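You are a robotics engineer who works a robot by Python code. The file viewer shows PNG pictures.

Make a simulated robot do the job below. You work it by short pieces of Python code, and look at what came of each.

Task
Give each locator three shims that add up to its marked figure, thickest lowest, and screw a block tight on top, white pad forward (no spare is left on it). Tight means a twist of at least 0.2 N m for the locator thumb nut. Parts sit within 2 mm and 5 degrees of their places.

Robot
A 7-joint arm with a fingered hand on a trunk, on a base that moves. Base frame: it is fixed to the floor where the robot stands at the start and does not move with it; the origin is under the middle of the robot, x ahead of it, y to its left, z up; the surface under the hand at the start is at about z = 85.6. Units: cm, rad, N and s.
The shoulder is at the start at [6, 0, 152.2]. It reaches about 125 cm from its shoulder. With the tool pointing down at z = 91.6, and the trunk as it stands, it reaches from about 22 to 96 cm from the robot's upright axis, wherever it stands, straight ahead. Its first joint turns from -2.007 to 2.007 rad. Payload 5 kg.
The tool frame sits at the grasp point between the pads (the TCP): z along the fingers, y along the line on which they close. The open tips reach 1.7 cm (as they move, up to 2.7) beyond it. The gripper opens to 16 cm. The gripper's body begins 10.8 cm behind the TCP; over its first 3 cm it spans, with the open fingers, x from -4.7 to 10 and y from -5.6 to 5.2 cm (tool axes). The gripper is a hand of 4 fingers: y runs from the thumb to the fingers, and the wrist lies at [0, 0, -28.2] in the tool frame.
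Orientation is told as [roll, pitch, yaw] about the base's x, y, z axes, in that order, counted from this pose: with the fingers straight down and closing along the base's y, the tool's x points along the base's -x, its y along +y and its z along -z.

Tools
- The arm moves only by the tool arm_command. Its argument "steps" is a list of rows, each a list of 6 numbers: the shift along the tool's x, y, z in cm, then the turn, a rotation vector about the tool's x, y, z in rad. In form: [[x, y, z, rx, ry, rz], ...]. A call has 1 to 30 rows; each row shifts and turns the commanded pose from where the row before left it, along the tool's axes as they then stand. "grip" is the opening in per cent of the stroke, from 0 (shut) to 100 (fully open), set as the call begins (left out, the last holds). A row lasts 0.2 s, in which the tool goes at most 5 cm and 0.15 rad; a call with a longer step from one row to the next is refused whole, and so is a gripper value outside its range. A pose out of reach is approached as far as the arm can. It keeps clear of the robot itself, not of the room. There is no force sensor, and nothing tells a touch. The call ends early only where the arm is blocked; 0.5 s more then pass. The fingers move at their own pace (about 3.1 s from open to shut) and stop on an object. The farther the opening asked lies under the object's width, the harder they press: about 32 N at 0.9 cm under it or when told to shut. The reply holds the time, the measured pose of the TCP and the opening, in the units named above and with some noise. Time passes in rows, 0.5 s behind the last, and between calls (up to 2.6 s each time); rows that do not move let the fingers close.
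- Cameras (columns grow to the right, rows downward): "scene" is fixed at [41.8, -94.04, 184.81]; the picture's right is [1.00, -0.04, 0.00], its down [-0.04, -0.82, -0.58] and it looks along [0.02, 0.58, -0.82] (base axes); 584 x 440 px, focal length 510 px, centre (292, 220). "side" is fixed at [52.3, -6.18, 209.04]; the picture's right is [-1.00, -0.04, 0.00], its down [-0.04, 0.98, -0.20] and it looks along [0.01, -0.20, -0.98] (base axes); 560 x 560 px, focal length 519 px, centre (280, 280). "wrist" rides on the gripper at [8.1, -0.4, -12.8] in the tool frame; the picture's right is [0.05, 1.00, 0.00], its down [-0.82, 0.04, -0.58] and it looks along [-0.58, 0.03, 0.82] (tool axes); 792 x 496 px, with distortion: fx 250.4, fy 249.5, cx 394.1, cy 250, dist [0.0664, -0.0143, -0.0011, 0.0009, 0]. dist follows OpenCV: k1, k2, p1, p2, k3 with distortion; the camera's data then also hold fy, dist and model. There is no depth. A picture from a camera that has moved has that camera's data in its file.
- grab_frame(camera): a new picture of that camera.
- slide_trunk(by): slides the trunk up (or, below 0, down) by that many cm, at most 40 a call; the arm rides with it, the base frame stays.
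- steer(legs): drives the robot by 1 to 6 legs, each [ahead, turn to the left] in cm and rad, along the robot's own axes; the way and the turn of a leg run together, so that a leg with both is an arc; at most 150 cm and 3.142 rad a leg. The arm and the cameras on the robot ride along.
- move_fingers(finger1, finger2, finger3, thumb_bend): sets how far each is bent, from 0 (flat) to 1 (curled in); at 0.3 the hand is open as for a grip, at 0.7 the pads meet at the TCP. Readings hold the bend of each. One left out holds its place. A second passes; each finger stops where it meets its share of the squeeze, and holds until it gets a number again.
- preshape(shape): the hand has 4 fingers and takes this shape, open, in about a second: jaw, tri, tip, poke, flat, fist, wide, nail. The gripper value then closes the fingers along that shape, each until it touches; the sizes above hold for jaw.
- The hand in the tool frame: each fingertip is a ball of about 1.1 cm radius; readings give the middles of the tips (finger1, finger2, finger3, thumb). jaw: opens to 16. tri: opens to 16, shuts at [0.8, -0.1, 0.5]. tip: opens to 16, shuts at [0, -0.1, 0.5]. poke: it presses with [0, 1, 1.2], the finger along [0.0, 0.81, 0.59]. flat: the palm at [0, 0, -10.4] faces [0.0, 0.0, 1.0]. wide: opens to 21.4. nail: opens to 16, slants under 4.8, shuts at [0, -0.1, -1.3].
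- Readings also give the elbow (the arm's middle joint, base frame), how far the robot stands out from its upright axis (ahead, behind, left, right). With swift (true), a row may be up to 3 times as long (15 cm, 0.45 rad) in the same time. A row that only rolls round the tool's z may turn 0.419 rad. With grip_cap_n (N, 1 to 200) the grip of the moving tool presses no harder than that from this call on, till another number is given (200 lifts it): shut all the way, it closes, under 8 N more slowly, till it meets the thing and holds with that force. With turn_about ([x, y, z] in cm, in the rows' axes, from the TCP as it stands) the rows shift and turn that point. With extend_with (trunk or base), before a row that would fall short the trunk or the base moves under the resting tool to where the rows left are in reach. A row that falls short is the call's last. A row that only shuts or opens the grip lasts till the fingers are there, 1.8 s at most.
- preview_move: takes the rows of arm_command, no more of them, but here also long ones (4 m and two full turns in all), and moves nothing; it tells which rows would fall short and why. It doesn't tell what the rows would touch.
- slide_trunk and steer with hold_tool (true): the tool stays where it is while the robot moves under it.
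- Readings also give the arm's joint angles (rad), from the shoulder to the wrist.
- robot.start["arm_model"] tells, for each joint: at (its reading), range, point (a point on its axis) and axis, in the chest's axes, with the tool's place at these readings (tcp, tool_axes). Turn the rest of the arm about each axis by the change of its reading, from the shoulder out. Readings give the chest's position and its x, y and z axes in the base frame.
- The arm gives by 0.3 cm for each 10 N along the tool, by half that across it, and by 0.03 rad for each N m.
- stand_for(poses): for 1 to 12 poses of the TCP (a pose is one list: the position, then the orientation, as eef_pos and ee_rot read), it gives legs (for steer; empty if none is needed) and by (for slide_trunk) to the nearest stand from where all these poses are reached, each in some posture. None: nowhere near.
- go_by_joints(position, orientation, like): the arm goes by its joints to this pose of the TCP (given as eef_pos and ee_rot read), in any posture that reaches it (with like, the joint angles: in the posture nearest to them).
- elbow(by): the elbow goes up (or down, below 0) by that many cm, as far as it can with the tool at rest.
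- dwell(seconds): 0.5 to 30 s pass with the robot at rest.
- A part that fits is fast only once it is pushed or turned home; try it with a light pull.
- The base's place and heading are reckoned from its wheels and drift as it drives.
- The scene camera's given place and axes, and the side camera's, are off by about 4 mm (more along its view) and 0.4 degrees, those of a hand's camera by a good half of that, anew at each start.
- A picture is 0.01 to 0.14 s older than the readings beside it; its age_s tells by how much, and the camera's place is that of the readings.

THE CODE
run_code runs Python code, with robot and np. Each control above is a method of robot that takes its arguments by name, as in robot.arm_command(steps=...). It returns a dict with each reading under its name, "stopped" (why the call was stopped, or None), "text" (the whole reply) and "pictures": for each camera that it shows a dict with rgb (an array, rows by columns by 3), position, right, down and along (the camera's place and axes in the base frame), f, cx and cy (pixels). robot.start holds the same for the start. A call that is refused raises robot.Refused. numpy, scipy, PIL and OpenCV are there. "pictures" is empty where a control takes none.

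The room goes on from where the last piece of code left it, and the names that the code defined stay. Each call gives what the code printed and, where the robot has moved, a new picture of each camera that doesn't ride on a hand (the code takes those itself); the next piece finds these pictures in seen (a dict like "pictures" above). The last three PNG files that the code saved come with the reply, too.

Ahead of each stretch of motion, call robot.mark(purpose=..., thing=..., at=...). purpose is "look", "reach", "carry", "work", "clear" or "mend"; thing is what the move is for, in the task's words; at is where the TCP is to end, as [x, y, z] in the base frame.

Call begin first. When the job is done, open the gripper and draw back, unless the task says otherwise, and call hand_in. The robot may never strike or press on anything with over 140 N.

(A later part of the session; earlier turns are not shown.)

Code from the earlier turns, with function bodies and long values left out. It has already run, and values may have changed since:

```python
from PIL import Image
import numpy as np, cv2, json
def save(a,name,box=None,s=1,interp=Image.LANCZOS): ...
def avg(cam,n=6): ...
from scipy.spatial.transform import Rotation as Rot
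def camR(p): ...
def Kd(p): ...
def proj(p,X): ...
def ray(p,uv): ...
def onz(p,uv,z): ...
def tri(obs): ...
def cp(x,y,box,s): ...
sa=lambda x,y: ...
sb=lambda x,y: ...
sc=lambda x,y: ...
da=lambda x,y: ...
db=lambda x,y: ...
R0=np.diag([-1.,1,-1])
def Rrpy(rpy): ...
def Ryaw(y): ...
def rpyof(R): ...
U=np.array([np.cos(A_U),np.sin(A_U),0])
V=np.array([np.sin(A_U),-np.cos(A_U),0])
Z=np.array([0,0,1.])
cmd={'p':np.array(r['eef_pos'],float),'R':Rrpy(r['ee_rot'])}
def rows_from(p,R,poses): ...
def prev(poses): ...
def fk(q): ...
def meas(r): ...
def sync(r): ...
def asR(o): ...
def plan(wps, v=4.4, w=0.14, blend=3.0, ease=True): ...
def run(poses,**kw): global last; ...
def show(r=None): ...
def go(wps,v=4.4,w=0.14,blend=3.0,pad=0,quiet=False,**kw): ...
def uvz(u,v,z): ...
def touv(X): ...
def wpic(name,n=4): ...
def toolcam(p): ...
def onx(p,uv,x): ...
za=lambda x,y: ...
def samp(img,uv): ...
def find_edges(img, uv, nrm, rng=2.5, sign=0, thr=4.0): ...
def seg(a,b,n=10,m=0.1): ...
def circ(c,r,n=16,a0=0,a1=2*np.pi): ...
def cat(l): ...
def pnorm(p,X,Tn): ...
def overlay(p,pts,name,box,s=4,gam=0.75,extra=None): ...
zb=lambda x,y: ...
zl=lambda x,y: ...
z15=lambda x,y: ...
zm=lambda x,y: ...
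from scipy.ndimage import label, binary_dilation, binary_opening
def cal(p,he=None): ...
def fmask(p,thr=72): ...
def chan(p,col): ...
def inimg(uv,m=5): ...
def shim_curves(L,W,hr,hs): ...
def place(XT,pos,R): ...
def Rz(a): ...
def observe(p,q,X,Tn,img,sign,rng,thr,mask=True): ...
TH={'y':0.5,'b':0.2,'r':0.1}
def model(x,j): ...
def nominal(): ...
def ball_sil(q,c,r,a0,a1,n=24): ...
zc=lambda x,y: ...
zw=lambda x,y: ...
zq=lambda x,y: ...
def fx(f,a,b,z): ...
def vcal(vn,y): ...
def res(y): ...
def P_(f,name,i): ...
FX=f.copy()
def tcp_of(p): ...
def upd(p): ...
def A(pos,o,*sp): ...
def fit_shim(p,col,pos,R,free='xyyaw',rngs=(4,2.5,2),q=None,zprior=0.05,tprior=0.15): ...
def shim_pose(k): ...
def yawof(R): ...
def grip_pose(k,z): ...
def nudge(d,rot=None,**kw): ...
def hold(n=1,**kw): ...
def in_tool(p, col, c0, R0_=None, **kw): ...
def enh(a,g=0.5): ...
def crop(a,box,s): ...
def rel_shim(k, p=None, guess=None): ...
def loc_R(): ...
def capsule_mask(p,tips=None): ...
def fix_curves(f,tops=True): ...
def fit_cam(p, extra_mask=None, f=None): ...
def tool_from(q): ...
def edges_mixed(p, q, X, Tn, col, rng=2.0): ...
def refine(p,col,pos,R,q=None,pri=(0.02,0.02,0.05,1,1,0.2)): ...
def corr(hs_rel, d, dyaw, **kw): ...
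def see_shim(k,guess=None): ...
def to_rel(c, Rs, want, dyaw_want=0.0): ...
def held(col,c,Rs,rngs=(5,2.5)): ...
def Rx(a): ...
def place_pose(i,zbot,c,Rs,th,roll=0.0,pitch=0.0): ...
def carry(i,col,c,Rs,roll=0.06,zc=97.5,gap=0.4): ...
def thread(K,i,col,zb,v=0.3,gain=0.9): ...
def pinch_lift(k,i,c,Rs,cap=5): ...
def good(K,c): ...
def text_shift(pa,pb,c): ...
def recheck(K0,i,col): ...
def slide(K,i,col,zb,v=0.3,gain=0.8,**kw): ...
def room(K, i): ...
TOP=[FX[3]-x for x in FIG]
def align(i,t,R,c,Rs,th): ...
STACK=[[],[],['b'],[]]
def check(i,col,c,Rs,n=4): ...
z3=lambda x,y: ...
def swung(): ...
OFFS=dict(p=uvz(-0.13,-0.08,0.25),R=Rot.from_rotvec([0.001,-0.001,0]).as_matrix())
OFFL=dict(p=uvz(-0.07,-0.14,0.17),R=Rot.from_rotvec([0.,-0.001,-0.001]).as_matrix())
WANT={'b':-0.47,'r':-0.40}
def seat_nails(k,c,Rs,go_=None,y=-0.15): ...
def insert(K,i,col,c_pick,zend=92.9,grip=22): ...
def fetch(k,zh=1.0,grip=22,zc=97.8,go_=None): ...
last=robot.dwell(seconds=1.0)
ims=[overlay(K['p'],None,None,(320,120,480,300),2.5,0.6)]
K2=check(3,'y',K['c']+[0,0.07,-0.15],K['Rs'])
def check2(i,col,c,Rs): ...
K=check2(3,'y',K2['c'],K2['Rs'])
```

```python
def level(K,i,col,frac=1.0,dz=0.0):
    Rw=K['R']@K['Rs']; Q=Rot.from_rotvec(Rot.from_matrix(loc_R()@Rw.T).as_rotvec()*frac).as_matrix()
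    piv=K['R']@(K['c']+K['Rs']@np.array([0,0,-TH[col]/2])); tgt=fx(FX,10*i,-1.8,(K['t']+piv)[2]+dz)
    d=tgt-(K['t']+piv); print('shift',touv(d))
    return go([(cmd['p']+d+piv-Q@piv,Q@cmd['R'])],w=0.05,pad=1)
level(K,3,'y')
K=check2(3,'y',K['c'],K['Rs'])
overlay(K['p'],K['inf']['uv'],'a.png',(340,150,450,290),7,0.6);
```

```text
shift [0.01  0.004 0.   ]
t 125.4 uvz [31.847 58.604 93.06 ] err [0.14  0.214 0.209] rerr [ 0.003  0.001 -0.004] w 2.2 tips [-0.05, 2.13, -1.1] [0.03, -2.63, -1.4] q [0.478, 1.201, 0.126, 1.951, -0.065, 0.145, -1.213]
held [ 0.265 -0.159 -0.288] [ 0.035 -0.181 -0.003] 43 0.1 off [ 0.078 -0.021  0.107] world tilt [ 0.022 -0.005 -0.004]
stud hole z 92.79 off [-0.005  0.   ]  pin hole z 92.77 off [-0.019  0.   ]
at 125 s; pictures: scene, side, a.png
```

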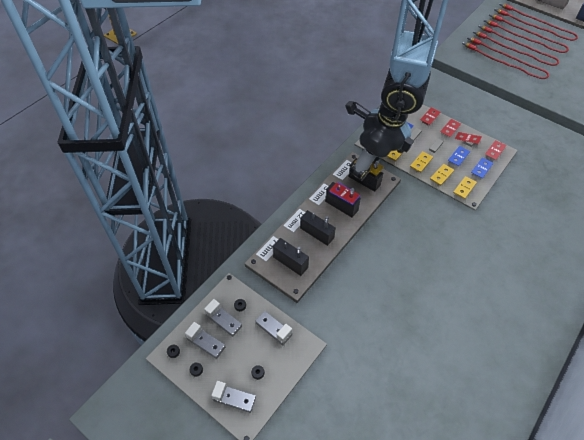

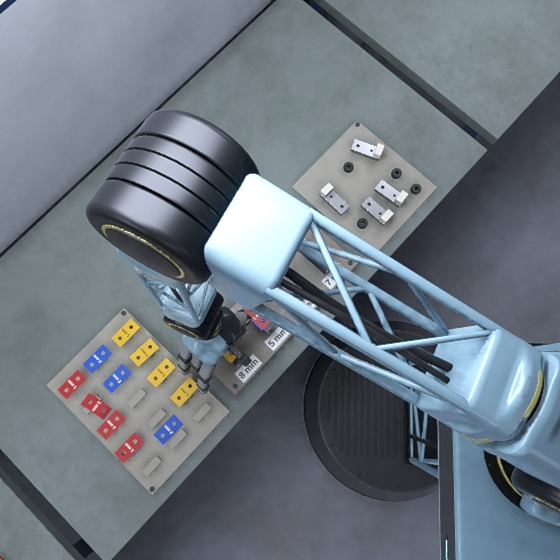

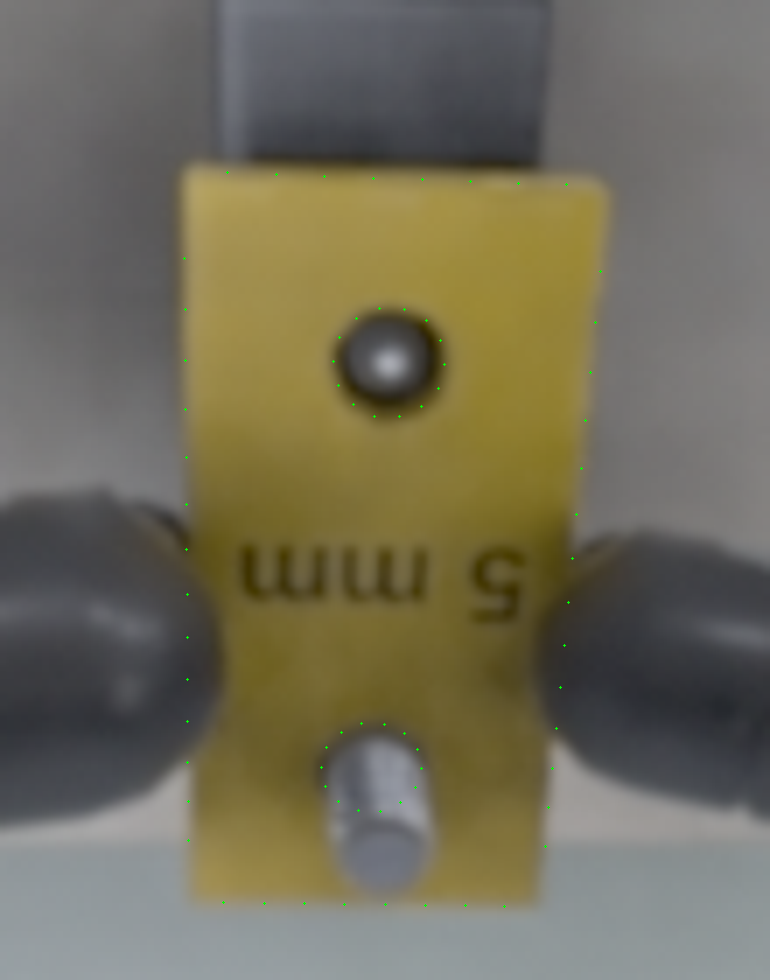

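```python
robot.mark(purpose='clear',thing='5 mm shim',at=[*fx(FX,30,-1.4,97.8).round(1)])
hold(1,grip=22,grip_cap_n=200)
def seated(i,col,ztop):
    p=wpic('cur'); capsule_mask(p); q,i2=fit_cam(p)
    m=np.zeros((496,792),np.uint8)
    for b,zt,w in((0,94.97,17),(-3.6,93.3,13)):
        a,e=proj(q,np.array([fx(FX,10*i,b,ztop),fx(FX,10*i,b,zt)])); cv2.line(m,tuple(a.astype(int)),tuple(e.astype(int)),1,w)
    p['fm']=p['fm']|(m>0); c0=fx(FX,10*i,-1.8,ztop)
    c,Rs,inf=fit_shim(p,col,c0,loc_R(),q=q,free='all',zprior=1,rngs=(6,3))
    for _ in range(2): c,Rs,inf=refine(p,col,c,Rs,q=q)
    print('seated? off',touv(c-c0),'tilt deg',np.degrees(Rot.from_matrix(loc_R().T@Rs).as_rotvec()),inf['n'],round(inf['res'],2)); return p,inf,c,Rs
p,inf,c,Rs=seated(3,'y',TOP[3]+0.5)
overlay(p,inf['uv'],'a.png',(300,120,500,300),5,0.6);
```

```text
t 126.9 uvz [31.89  58.594 93.04 ] err [0.16  0.254 0.189] rerr [ 0.002 -0.001 -0.005] w 3.47 tips [0.03, 2.81, -1.27] [-0.02, -3.09, -1.4] q [0.48, 1.201, 0.126, 1.951, -0.065, 0.145, -1.213]
seated? off [-0.014 -0.056  0.052] tilt deg [-1.162  0.298 -0.151] 49 0.12
at 127 s; pictures: scene, side, a.png
```

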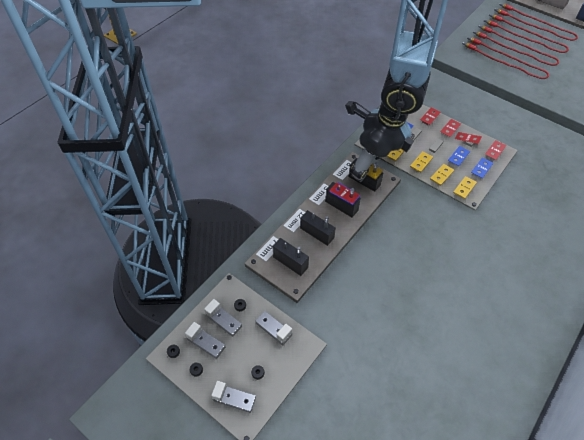

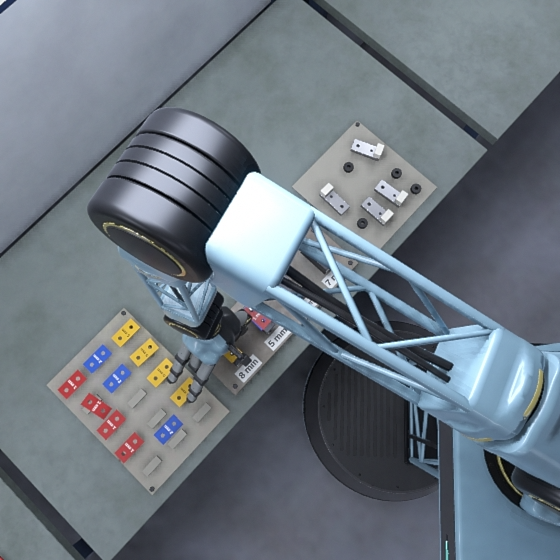

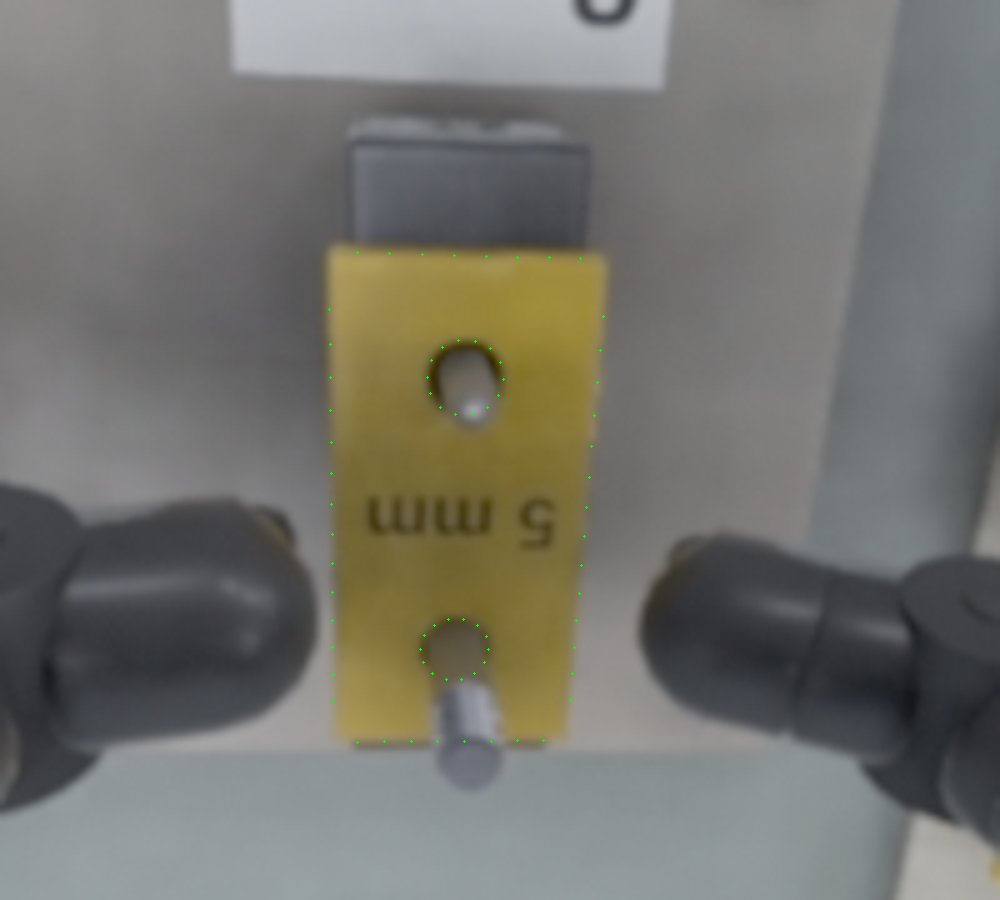

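```python
STACK[3]=['y']; TOP[3]+=0.5
def grab(k,i,cap,go_=0.35):
    col=k[0]; g,yw=grip_pose(k,86.3)
    robot.mark(purpose='reach',thing={'b':'2','r':'1','y':'5'}[col]+' mm shim',at=[*g.round(1)])
    c,Rs,inf,p=fetch(k,go_=go_); assert inf['n']>45 and abs(c[1])<0.6 and inf['res']<0.2
    zt=WANT[col]; pp,RR=to_rel(c,Rs,[go_,-0.15,zt-0.05]); go([(pp,RR,0.5)],pad=1)
    c,Rs,inf,p=see_shim(k,(np.array([go_,-0.15,zt]),R0))
    if c[2]>zt+0.1:
        pp,RR=to_rel(c,Rs,[c[0],-0.15,zt]); go([(pp,cmd['R'])],pad=1); c,Rs,inf,p=see_shim(k,(c,Rs))
    assert inf['n']>45 and abs(c[2]-zt)<0.25
    return pinch_lift(k,i,c,Rs,cap=cap)
c,Rs,inf,p,ok=grab('y2',1,10); print(ok,last['fingertips'])
overlay(p,inf['uv'],'a.png',(220,110,580,350),3.3);
```

```text
t 130.8 uvz [45.838 59.106 87.6  ] err [-0.039 -0.005 -0.009] rerr [ 0.     0.001 -0.003] w 3.47 tips [0.03, 2.81, -1.27] [-0.02, -3.09, -1.4] q [0.108, 1.299, 0.051, 1.794, -0.75, 0.072, -1.778]
y2 in tool [ 0.55  -0.021  0.834] [-0.003 -0.005 -0.003] 70 0.06
t 131.8 uvz [45.732 59.104 86.41 ] err [ 0.121 -0.015  0.065] rerr [ 0.001  0.    -0.005] w 3.47 tips [0.03, 2.81, -1.27] [-0.02, -3.09, -1.4] q [0.103, 1.321, 0.044, 1.778, -0.752, 0.061, -1.775]
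y2 in tool [ 0.374 -0.091 -0.451] [-0.003  0.001 -0.004] 68 0.07
t 133.5 uvz [45.738 59.112 86.45 ] err [ 0.131 -0.015  0.105] rerr [ 0.001  0.    -0.005] w 2.23 tips [0.03, 2.12, -1.21] [-0.06, -2.65, -1.41] q [0.103, 1.321, 0.042, 1.778, -0.752, 0.059, -1.775]
t 135.0 uvz [45.891 58.982 88.88 ] err [0.131 0.185 0.135] rerr [ 0.001  0.    -0.005] w 2.19 tips [-0.08, 2.06, -1.12] [-0.01, -2.6, -1.31] q [0.11, 1.276, 0.052, 1.815, -0.756, 0.073, -1.773]
[0.27, 0.7, 0.23, 0.54]
held [ 0.317 -0.148 -0.26 ] [-0.007 -0.012  0.001] 42 0.08
False [[2.98, 9.48, 0.43], [-0.08, 2.06, -1.12], [-3.03, 9.93, 0.22], [-0.01, -2.6, -1.31]]
at 135 s; pictures: scene, side, a.png
```

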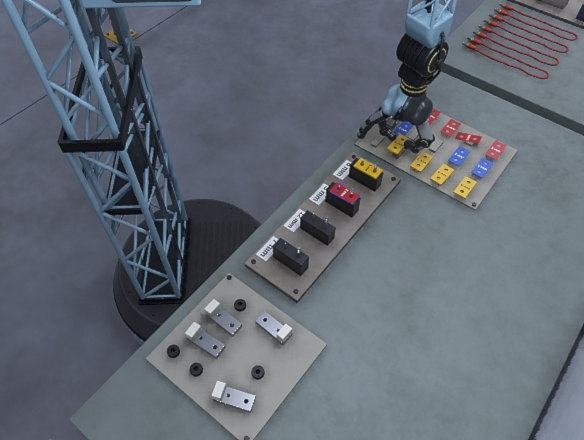

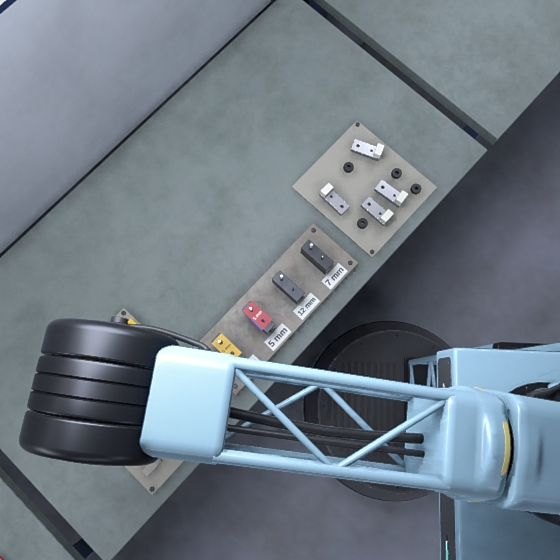

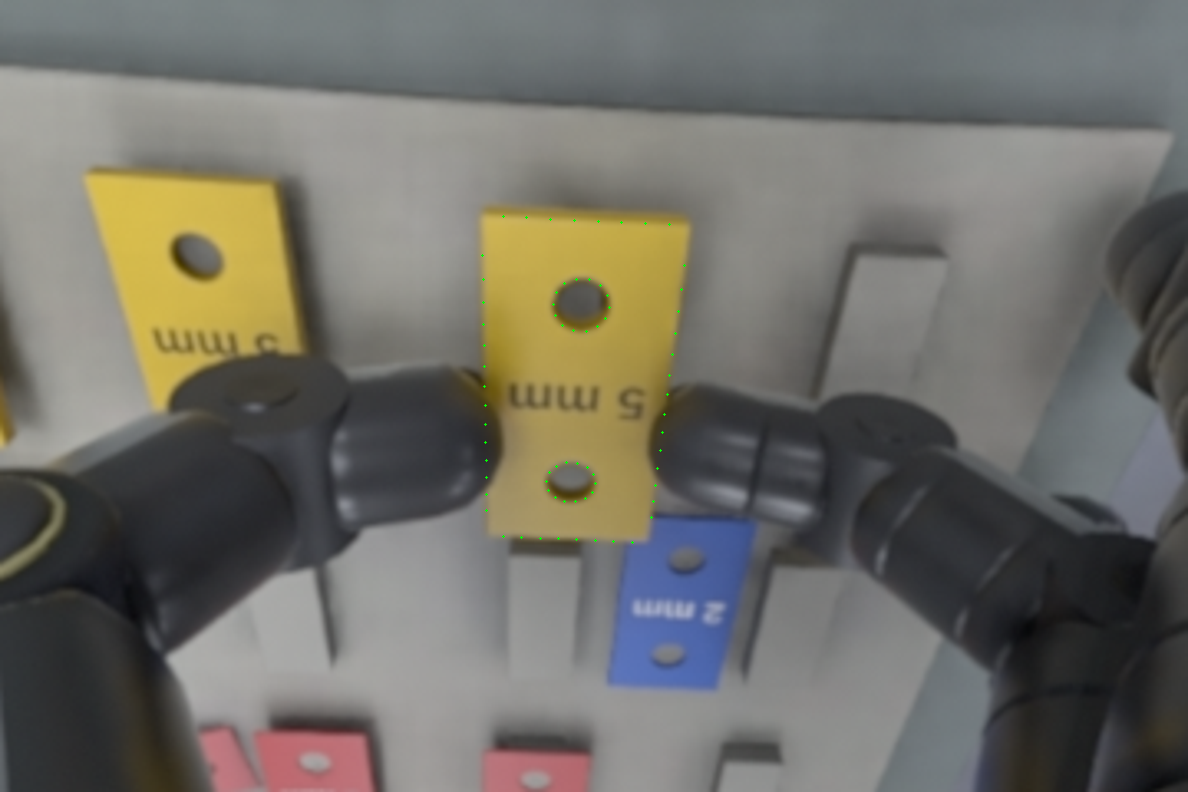

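```python
def good(K,c): return K['inf']['n']>=30 and np.linalg.norm(K['c']-c)<0.35 and K['inf']['res']<0.25
K=carry(1,'y',c,Rs,roll=0.07,gap=0.5); p=K['p']; inf=K['inf']; print(good(K,c),'room',room(K,1))
assert good(K,c)
K['ds']=K['ds']+U*0.02
K=slide(K,1,'y',94.4,v=0.3,gain=0.85)
K=check2(1,'y',K['c'],K['Rs']); print('room',room(K,1))
overlay(K['p'],K['inf']['uv'],'a.png',(150,60,700,400),2.2,0.6);
```

```text
t 138.3 uvz [11.842 58.69  95.57 ] err [0.034 0.168 0.043] rerr [-0.001 -0.003  0.002] w 2.18 tips [-0.08, 2.06, -1.12] [-0.01, -2.6, -1.31] q [0.791, 1.122, 0.026, 2.169, -0.309, -0.154, -1.335]
held [ 0.356 -0.157 -0.281] [ 0.015 -0.006  0.004] 46 0.12 | cam 128 0.1 off [ 0.095 -0.048  0.051] [-0.003 -0.002  0.002]
stud hole z 95.36 off [-0.142 -0.051]  pin hole z 95.33 off [-0.143 -0.051]
True room 1.6500000000000001
t 139.7 uvz [11.767 58.741 94.68 ] err [0.124 0.129 0.116] rerr [-0.001 -0.003  0.002] w 2.18 tips [-0.08, 2.06, -1.12] [-0.01, -2.6, -1.31] q [0.789, 1.141, 0.021, 2.159, -0.312, -0.164, -1.335]
text moved px [ 0.    -0.125] 0.99 | cam 128 0.1 off [-0.011 -0.064  0.169]
stud hole z 94.52 off [0.067 0.009]  pin hole z 94.49 off [0.068 0.009]
held [ 0.342 -0.159 -0.255] [ 0.006 -0.008  0.007] 33 0.09 off [-0.011 -0.064  0.169] world tilt [ 0.062 -0.009 -0.002]
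stud hole z 94.49 off [ 0.069 -0.006]  pin hole z 94.46 off [ 0.06  -0.006]
room 0.9
at 140 s; pictures: scene, side, a.png
```

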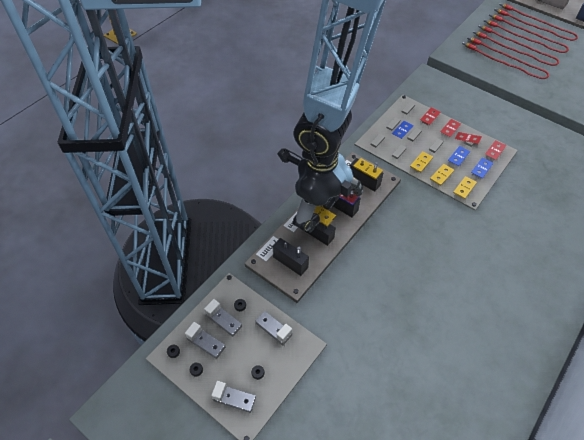

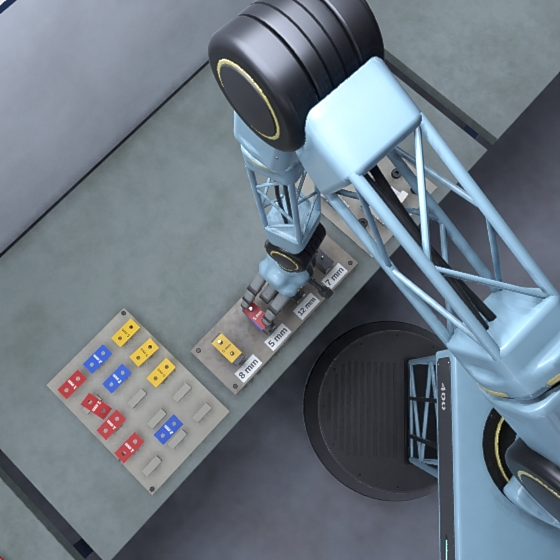

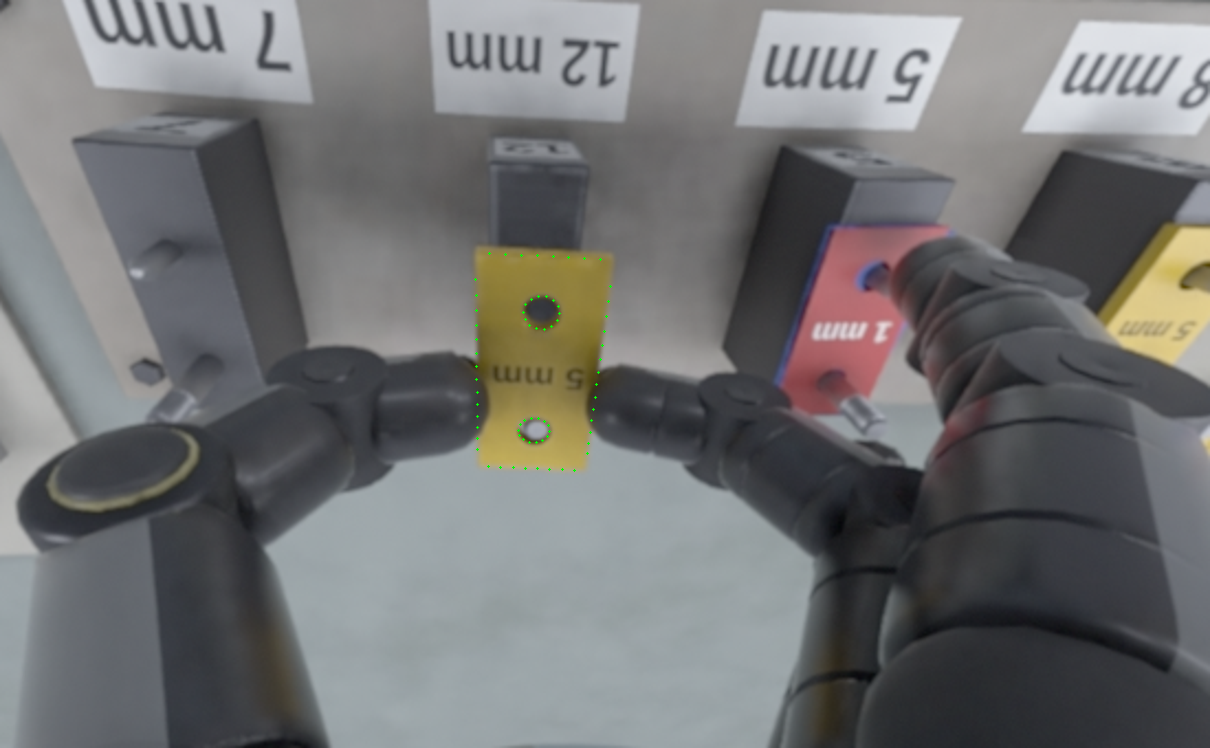

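```python
def let_slide(K,i,col,zb):
    K=slide(K,i,col,zb,v=0.35,gain=0.55); K=check2(i,col,K['c'],K['Rs'])
    tl=Rot.from_matrix(loc_R().T@K['R']@K['Rs']).as_rotvec(); po=touv(K['ds'])[0]-K['dy']*3.6
    print('pin off',po)
    ims=[overlay(K['p'],K['inf']['uv'],None,(320,120,480,300),3.5,0.6)]
    if abs(tl[1])<0.06 and abs(po)<0.16 and K['inf']['n']>=20:
        robot.mark(purpose='clear',thing={'b':'2','r':'1','y':'5'}[col]+' mm shim',at=[*fx(FX,10*i,-1.4,97.8).round(1)])
        hold(1,grip=22,grip_cap_n=200); p,inf,c,Rs=seated(i,col,TOP[i]+TH[col]); ims.append(overlay(p,inf['uv'],None,(320,120,480,300),3.5,0.6))
        STACK[i].append(col); TOP[i]+=TH[col]
    Image.fromarray(np.hstack(ims)).save('a.png'); print(STACK); return K
K=let_slide(K,1,'y',93.62)
```

```text
t 140.7 uvz [11.702 58.587 93.86 ] err [-0.057  0.15   0.171] rerr [-0.001 -0.003  0.   ] w 2.18 tips [-0.08, 2.06, -1.12] [-0.01, -2.6, -1.31] q [0.785, 1.161, 0.019, 2.147, -0.312, -0.169, -1.333]
text moved px [0. 0.] 0.99 | cam 128 0.1 off [ 0.033 -0.056  0.171]
stud hole z 93.62 off [-0.011 -0.011]  pin hole z 93.59 off [-0.02  -0.012]
held [ 0.354 -0.16  -0.263] [ 0.01  -0.011  0.007] 32 0.09 off [ 0.033 -0.055  0.171] world tilt [ 0.058 -0.013 -0.003]
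stud hole z 93.63 off [-0.006 -0.001]  pin hole z 93.59 off [-0.018 -0.001]
pin off -0.017620943931597962
t 142.1 uvz [11.687 58.586 93.86 ] err [-0.067  0.14   0.171] rerr [-0.001 -0.003  0.   ] w 3.43 tips [-0.01, 2.79, -1.13] [-0.02, -3.03, -1.33] q [0.785, 1.161, 0.019, 2.147, -0.312, -0.171, -1.333]
seated? off [-0.023 -0.029  0.   ] tilt deg [-0.458  1.304  0.165] 41 0.06
[[], ['y'], ['b', 'b', 'r'], ['y']]
at 142 s; pictures: scene, side, a.png
```

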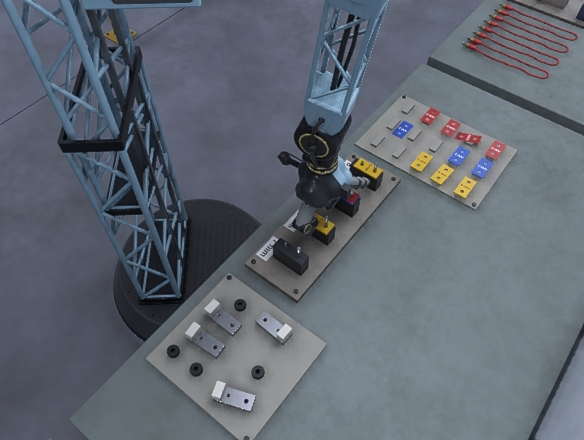

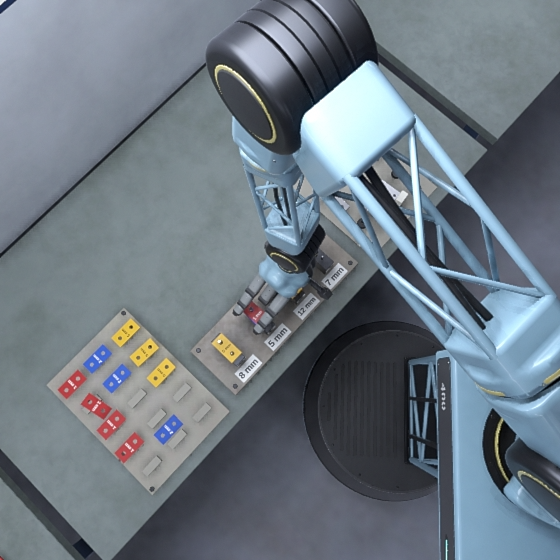

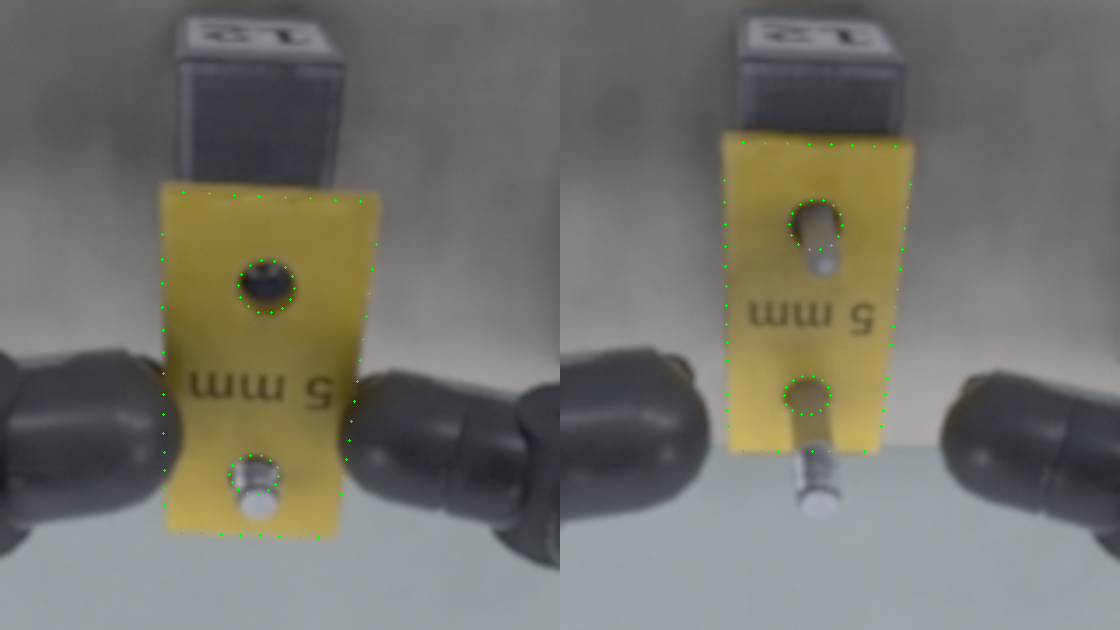

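```python
def samemask(p,q,i,col):
    if STACK[i] and col==STACK[i][-1]:
        m=np.zeros((496,792),np.uint8); pl=proj(q,np.array([fx(FX,10*i+a,b,TOP[i]) for a,b in((-1.7,1.4),(1.7,1.4),(1.7,-5.05),(-1.7,-5.05))]))
        cv2.fillPoly(m,[np.round(pl).astype(np.int32)],1); p['fm']=p['fm']|binary_dilation(m>0,iterations=2); return True
    return False
def check2(i,col,c,Rs):
    p=wpic('cur'); capsule_mask(p); q,i2=fit_cam(p); t,R=tool_from(q)
    m=np.zeros((496,792),np.uint8); s0=fx(FX,10*i,0,94.97); hz=(t+R@c)[2]
    if hz<95.2:
        a,b=proj(q,np.array([np.r_[s0[:2],min(hz,94.9)],s0])); cv2.line(m,tuple(a.astype(int)),tuple(b.astype(int)),1,17); p['fm']=p['fm']|(m>0)
    same=samemask(p,q,i,col); pri=(0.02,0.02,10,10,1,0.2) if same else (0.02,0.02,1.0,2,1,0.2)
    best=None
    for pit in(0,-0.12,-0.24):
        R1=Rot.from_rotvec([0,pit,0]).as_matrix()@Rot.from_rotvec(Rot.from_matrix(Rs@R0).as_rotvec()*[1,0,1]).as_matrix()@R0; c1=c
        for _ in range(3 if not same else 2): c1,R1,inf=refine(p,col,c1,R1,pri=pri)
        sc=inf['n']-100*inf['res']-(3 if pit else 0)
        if best is None or sc>best[0]: best=(sc,c1,R1,inf)
    _,c,Rs,inf=best
    print('held',c,Rot.from_matrix(Rs@R0).as_rotvec(),inf['n'],round(inf['res'],2),'off',touv(t-cmd['p']),'world tilt',Rot.from_matrix(loc_R().T@R@Rs).as_rotvec())
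    hs,ds,dy=align(i,t,R,c,Rs,TH[col]); return dict(p=p,c=c,Rs=Rs,inf=inf,q=q,t=t,R=R,hs=hs,ds=ds,dy=dy)
OFFL['p']=uvz(0.02,-0.07,0.1); OFFS['p']=uvz(-0.05,-0.06,0.15)
c,Rs,inf,p,ok=grab('y3',1,7.5); pH=p
assert inf['n']>=38 and -0.45<c[2]<-0.15 and inf['res']<0.2
K=carry(1,'y',c,Rs,roll=0.07,gap=0.45); print(text_shift(pH,K['p'],c),'room',room(K,1))
overlay(K['p'],K['inf']['uv'],'a.png',(300,120,500,300),5,0.6);
```

```text
t 145.9 uvz [46.571 66.138 87.89 ] err [0.114 0.206 0.181] rerr [ 0.001  0.003 -0.001] w 3.43 tips [-0.01, 2.79, -1.13] [-0.06, -3.03, -1.46] q [0.264, 1.328, 0.173, 1.642, -0.759, 0.244, -1.911]
y3 in tool [ 0.534 -0.05   0.98 ] [ 0.003 -0.008  0.005] 68 0.06
t 147.3 uvz [46.162 66.013 86.47 ] err [-0.051  0.053  0.17 ] rerr [ 0.002  0.001 -0.001] w 3.43 tips [-0.01, 2.79, -1.13] [-0.06, -3.03, -1.46] q [0.257, 1.353, 0.161, 1.628, -0.763, 0.227, -1.902]
y3 in tool [ 0.253 -0.169 -0.444] [ 0.002 -0.005  0.001] 63 0.08
t 149.0 uvz [46.204 66.016 86.51 ] err [-0.021  0.083  0.21 ] rerr [ 0.003 -0.     0.001] w 2.19 tips [0.02, 2.01, -1.24] [0.02, -2.8, -1.27] q [0.258, 1.351, 0.161, 1.628, -0.763, 0.227, -1.902]
t 150.6 uvz [46.184 66.1   89.   ] err [0.029 0.013 0.3  ] rerr [ 0.003 -0.     0.001] w 2.12 tips [-0.01, 2.13, -1.13] [0.04, -2.63, -1.27] q [0.265, 1.306, 0.169, 1.667, -0.763, 0.237, -1.902]
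[0.26, 0.7, 0.27, 0.53]
held [ 0.224 -0.222 -0.283] [ 0.02  -0.009  0.006] 43 0.1
t 153.9 uvz [11.724 58.567 95.6  ] err [-0.013  0.053  0.064] rerr [ 0.006 -0.003  0.003] w 2.12 tips [0.03, 1.93, -1.11] [0.04, -2.63, -1.27] q [0.794, 1.124, 0.026, 2.168, -0.349, -0.15, -1.304]
held [ 0.168 -0.212 -0.238] [ 0.013  0.003 -0.002] 30 0.09 | cam 128 0.1 off [ 0.118 -0.035  0.101] [ 0.006 -0.001  0.002]
stud hole z 95.35 off [-0.136 -0.085]  pin hole z 95.37 off [-0.094 -0.085]
(array([-0.125, -0.125]), 0.9342223405838013) room 0.6000000000000001
at 154 s; pictures: scene, side, a.png
```

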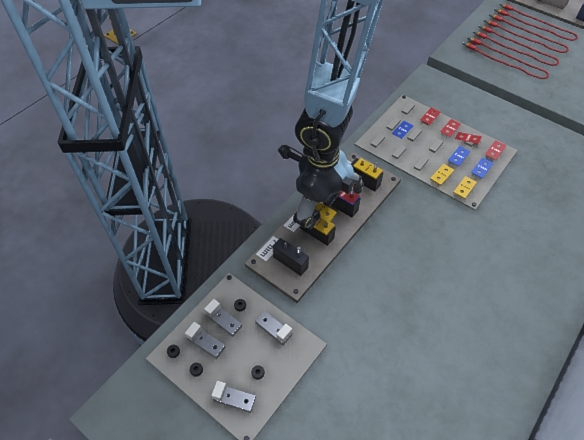

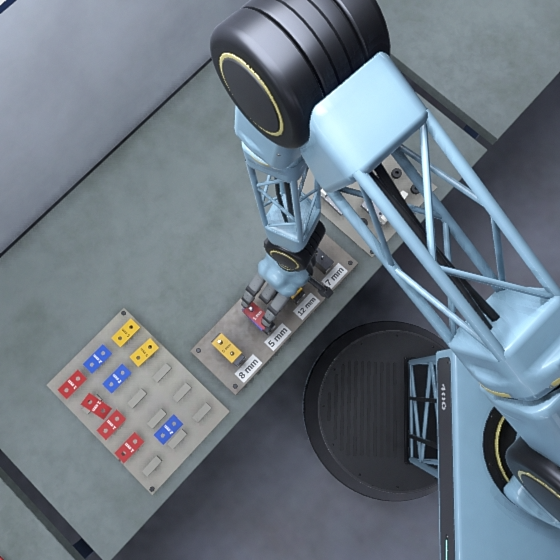

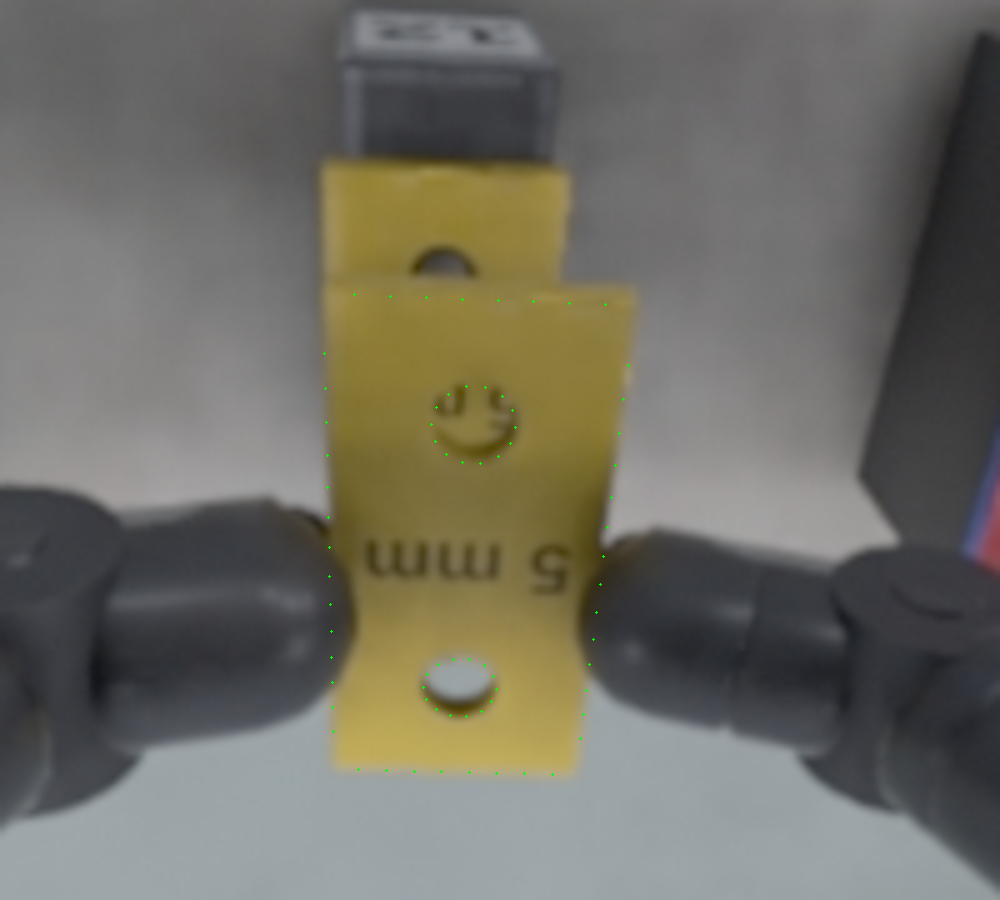

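```python
K['c'],K['Rs']=c,Rs; K['hs'],K['ds'],K['dy']=align(1,K['t'],K['R'],c,Rs,0.5)
K['ds']=K['ds']+U*0.03; K['dy']-=0.012
K=slide(K,1,'y',94.4,v=0.3,gain=0.8); print('room',room(K,1),last['fingertips'])
assert K['ok']
Kc=check2(1,'y',K['c'],K['Rs'])
overlay(Kc['p'],Kc['inf']['uv'],'a.png',(150,60,700,400),2.2,0.6);
```

```text
stud hole z 95.41 off [-0.104 -0.035]  pin hole z 95.40 off [-0.093 -0.035]
t 155.2 uvz [11.717 58.482 94.75 ] err [-0.038  0.117  0.227] rerr [ 0.006  0.001 -0.001] w 2.15 tips [0.03, 1.98, -1.28] [0.06, -2.76, -1.31] q [0.792, 1.145, 0.023, 2.157, -0.346, -0.161, -1.297]
text moved px [-1.125  0.125] 0.96 | cam 128 0.1 off [ 0.063 -0.04   0.163]
stud hole z 94.46 off [ 0.012 -0.002]  pin hole z 94.44 off [-0.024 -0.002]
room 0.0 [[2.98, 9.42, 0.53], [0.03, 1.98, -1.28], [-2.99, 9.53, 0.52], [0.06, -2.76, -1.31]]
held [ 0.313 -0.276 -0.282] [ 0.001 -0.035  0.007] 20 0.06 off [ 0.063 -0.04   0.163] world tilt [ 0.073 -0.032 -0.012]
stud hole z 94.50 off [0.062 0.076]  pin hole z 94.39 off [0.014 0.073]
at 155 s; pictures: scene, side, a.png
```

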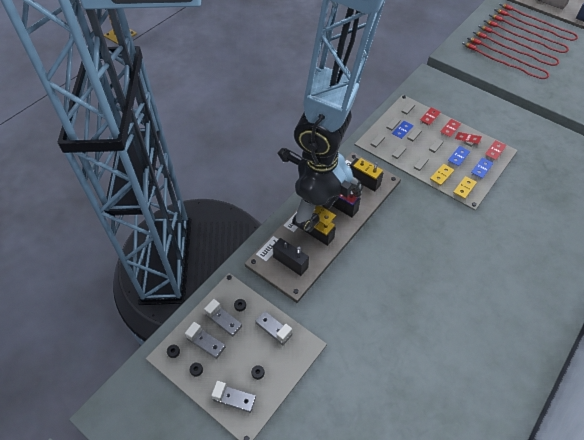

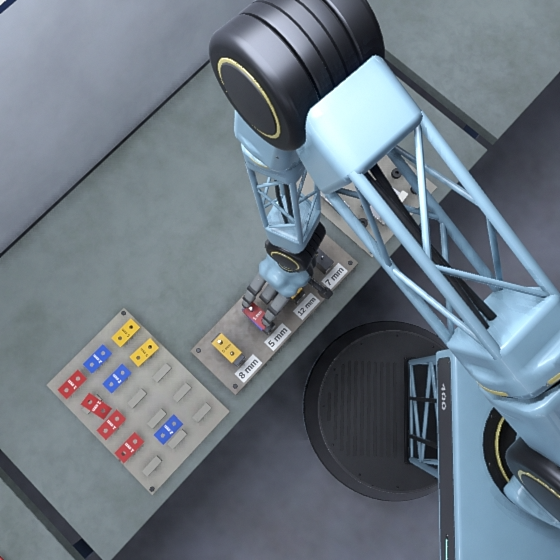

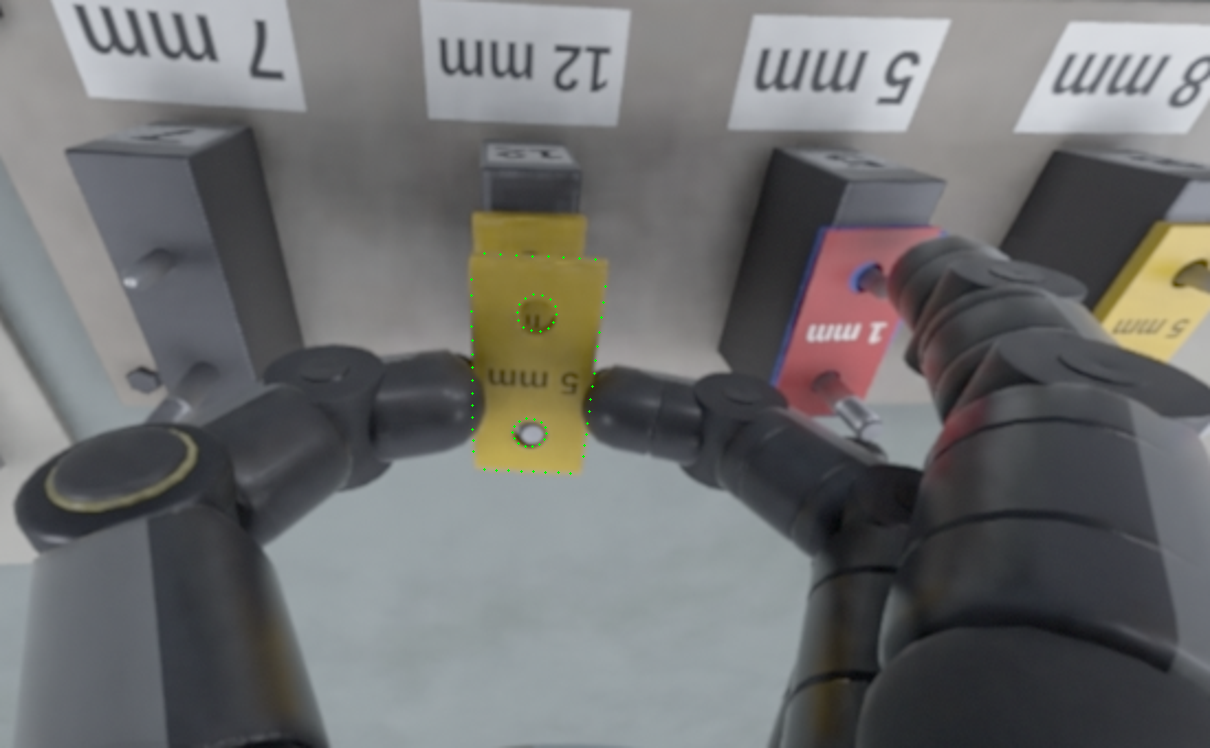

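```python
K['c']=K['c']+[0.02,-0.06,0]; K['hs'],K['ds'],K['dy']=align(1,K['t'],K['R'],K['c'],K['Rs'],0.5); K['dy']=0.0
K=let_slide(K,1,'y',93.68)
```

```text
stud hole z 94.46 off [0.071 0.019]  pin hole z 94.44 off [0.036 0.018]
t 156.2 uvz [11.782 58.465 93.85 ] err [-0.042  0.154  0.106] rerr [ 0.006 -0.001  0.003] w 2.15 tips [0.03, 1.98, -1.28] [0.06, -2.76, -1.31] q [0.789, 1.162, 0.019, 2.145, -0.346, -0.168, -1.297]
text moved px [0.125 0.   ] 1.0 | cam 128 0.09 off [ 0.034 -0.08   0.115]
stud hole z 93.63 off [0.06  0.048]  pin hole z 93.61 off [0.028 0.048]
held [ 0.079 -0.283 -0.281] [-0.02   0.046 -0.005] 17 0.08 off [ 0.034 -0.08   0.115] world tilt [0.094 0.05  0.004]
stud hole z 93.53 off [ 0.014 -0.087]  pin hole z 93.71 off [ 0.036 -0.092]
pin off 0.03612191704435243
[[], ['y'], ['b', 'b', 'r'], ['y']]
at 156 s; pictures: scene, side, a.png
```

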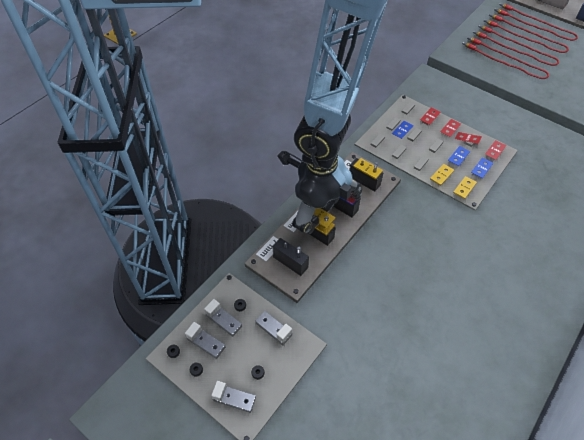

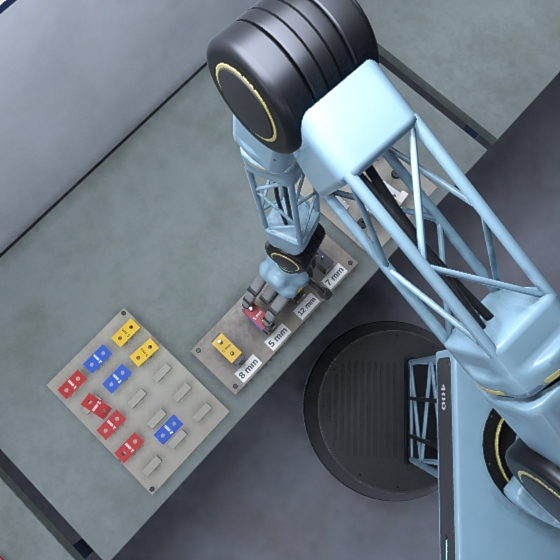

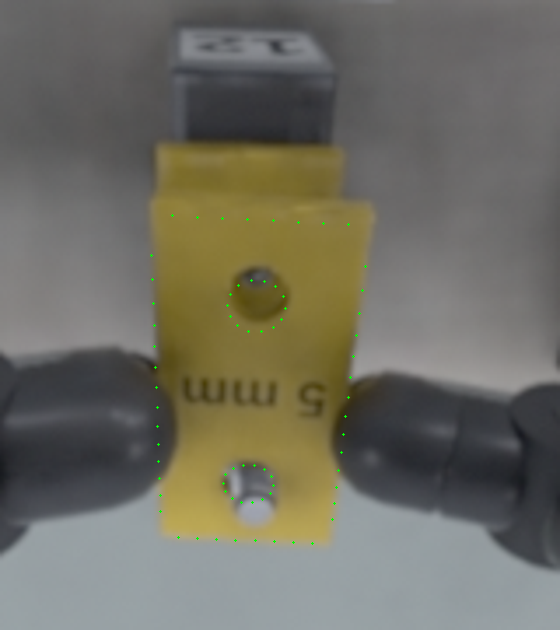

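```python
robot.mark(purpose='clear',thing='5 mm shim',at=[*fx(FX,10,-1.4,97.8).round(1)])
hold(1,grip=22,grip_cap_n=200); p,inf,c,Rs=seated(1,'y',TOP[1]+0.5)
overlay(p,inf['uv'],'a.png',(300,120,500,300),5,0.6);
```

```text
t 157.7 uvz [11.775 58.472 93.89 ] err [-0.042  0.144  0.146] rerr [ 0.006 -0.001  0.001] w 3.53 tips [-0.02, 2.8, -1.23] [0.04, -3.12, -1.37] q [0.789, 1.161, 0.021, 2.145, -0.346, -0.168, -1.297]
seated? off [-0.016 -0.026 -0.017] tilt deg [-0.242 -0.223 -0.087] 40 0.07
at 158 s; pictures: scene, side, a.png
```

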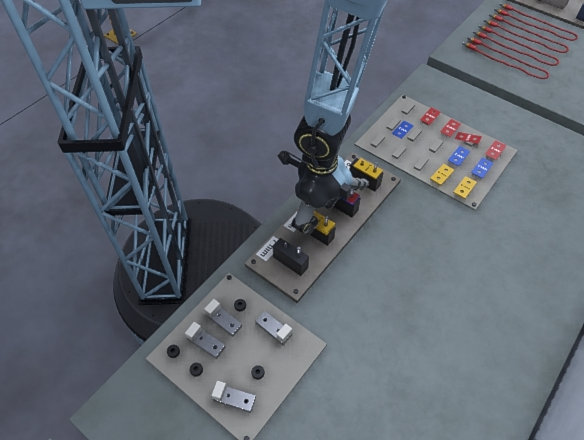

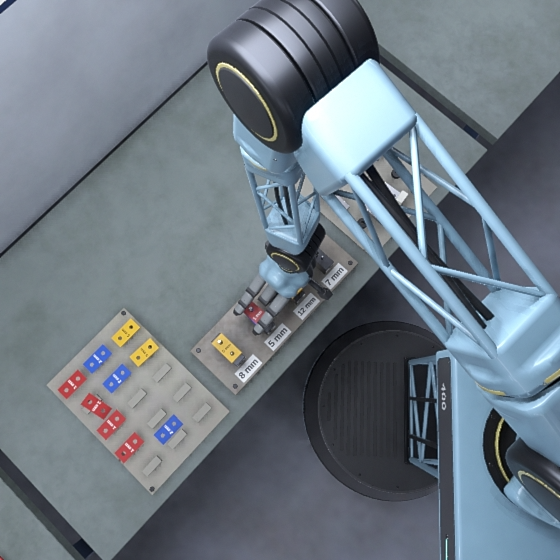

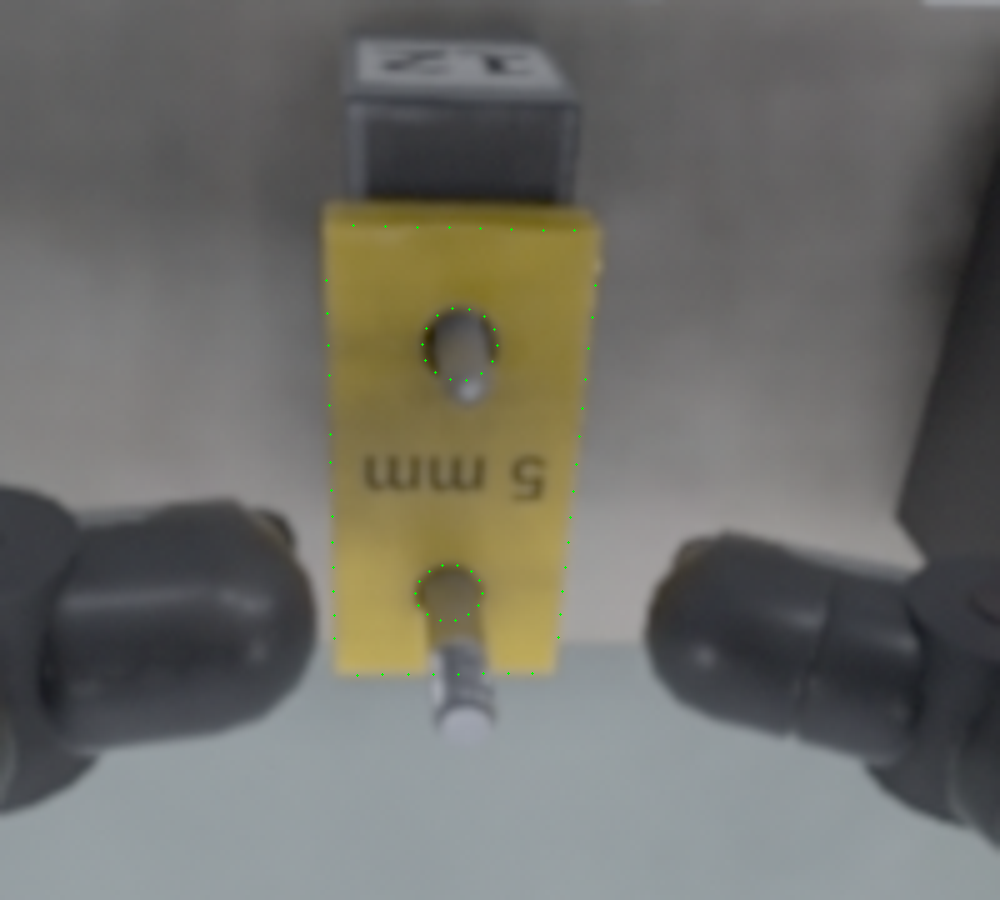

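```python
STACK[1].append('y'); TOP[1]+=0.5; OFFL['p']=uvz(0.08,-0.05,0.1)
c,Rs,inf,p,ok=grab('y4',0,7.5,go_=0.45); pH=p
assert inf['n']>=38 and -0.45<c[2]<-0.15 and inf['res']<0.2
K=carry(0,'y',c,Rs,roll=0.07,gap=0.45); print(text_shift(pH,K['p'],c),'room',room(K,0))
assert good(K,c)
f=FX; ex=[]
for i in range(2): ex+=[circ(fx(f,*P_(f,'stud',i)),0.3,12)[0],fx(f,*P_(f,'pin',i))[None]]+[fx(f,*P_(f,n,i))[None] for n in('tf-','tf+')]
overlay(K['p'],K['inf']['uv'],'a.png',(250,30,650,330),3,0.6,extra=proj(K['q'],np.vstack(ex)));
```

```text
t 161.3 uvz [46.048 72.374 87.91 ] err [0.075 0.202 0.201] rerr [ 0.     0.001 -0.003] w 3.54 tips [-0.02, 2.8, -1.23] [0.04, -3.12, -1.37] q [0.368, 1.372, 0.253, 1.503, -0.747, 0.368, -1.979]
y4 in tool [ 0.552 -0.099  1.065] [-0.001 -0.011  0.004] 63 0.08
t 162.6 uvz [45.697 72.41  86.39 ] err [-0.017 -0.047  0.176] rerr [ 0.002 -0.     0.001] w 3.54 tips [-0.02, 2.8, -1.23] [0.04, -3.12, -1.37] q [0.365, 1.4, 0.246, 1.482, -0.75, 0.36, -1.977]
y4 in tool [ 0.419 -0.131 -0.461] [-0.    -0.009  0.003] 61 0.07
t 164.2 uvz [45.663 72.308 86.51 ] err [-0.117 -0.007  0.296] rerr [0.006 0.008 0.002] w 2.26 tips [-0.07, 2.03, -1.15] [0.03, -2.59, -1.47] q [0.372, 1.4, 0.255, 1.478, -0.749, 0.37, -1.986]
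t 165.6 uvz [45.946 72.408 88.7  ] err [0.143 0.143 0.086] rerr [ 0.003 -0.     0.   ] w 2.26 tips [-0.07, 2.03, -1.15] [0.03, -2.59, -1.47] q [0.372, 1.354, 0.253, 1.52, -0.749, 0.368, -1.976]
[0.15, 0.7, 0.17, 0.53]
held [ 0.357 -0.174 -0.303] [ 0.021 -0.018  0.001] 42 0.09
t 169.1 uvz [ 1.655 58.601 95.58 ] err [-0.015  0.104  0.084] rerr [ 0.006 -0.001 -0.001] w 2.26 tips [0.01, 2.14, -1.27] [0.03, -2.59, -1.47] q [1.019, 1.124, 0.03, 2.129, -0.463, -0.098, -1.407]
held [ 0.413 -0.184 -0.337] [ 0.043 -0.012  0.002] 52 0.11 | cam 115 0.1 off [ 0.032 -0.013  0.073] [ 0.005 -0.002 -0.002]
stud hole z 95.41 off [0.072 0.022]  pin hole z 95.38 off [0.068 0.022]
(array([-0.125, -0.125]), 0.9539349675178528) room 2.6500000000000004
at 169 s; pictures: scene, side, a.png
```

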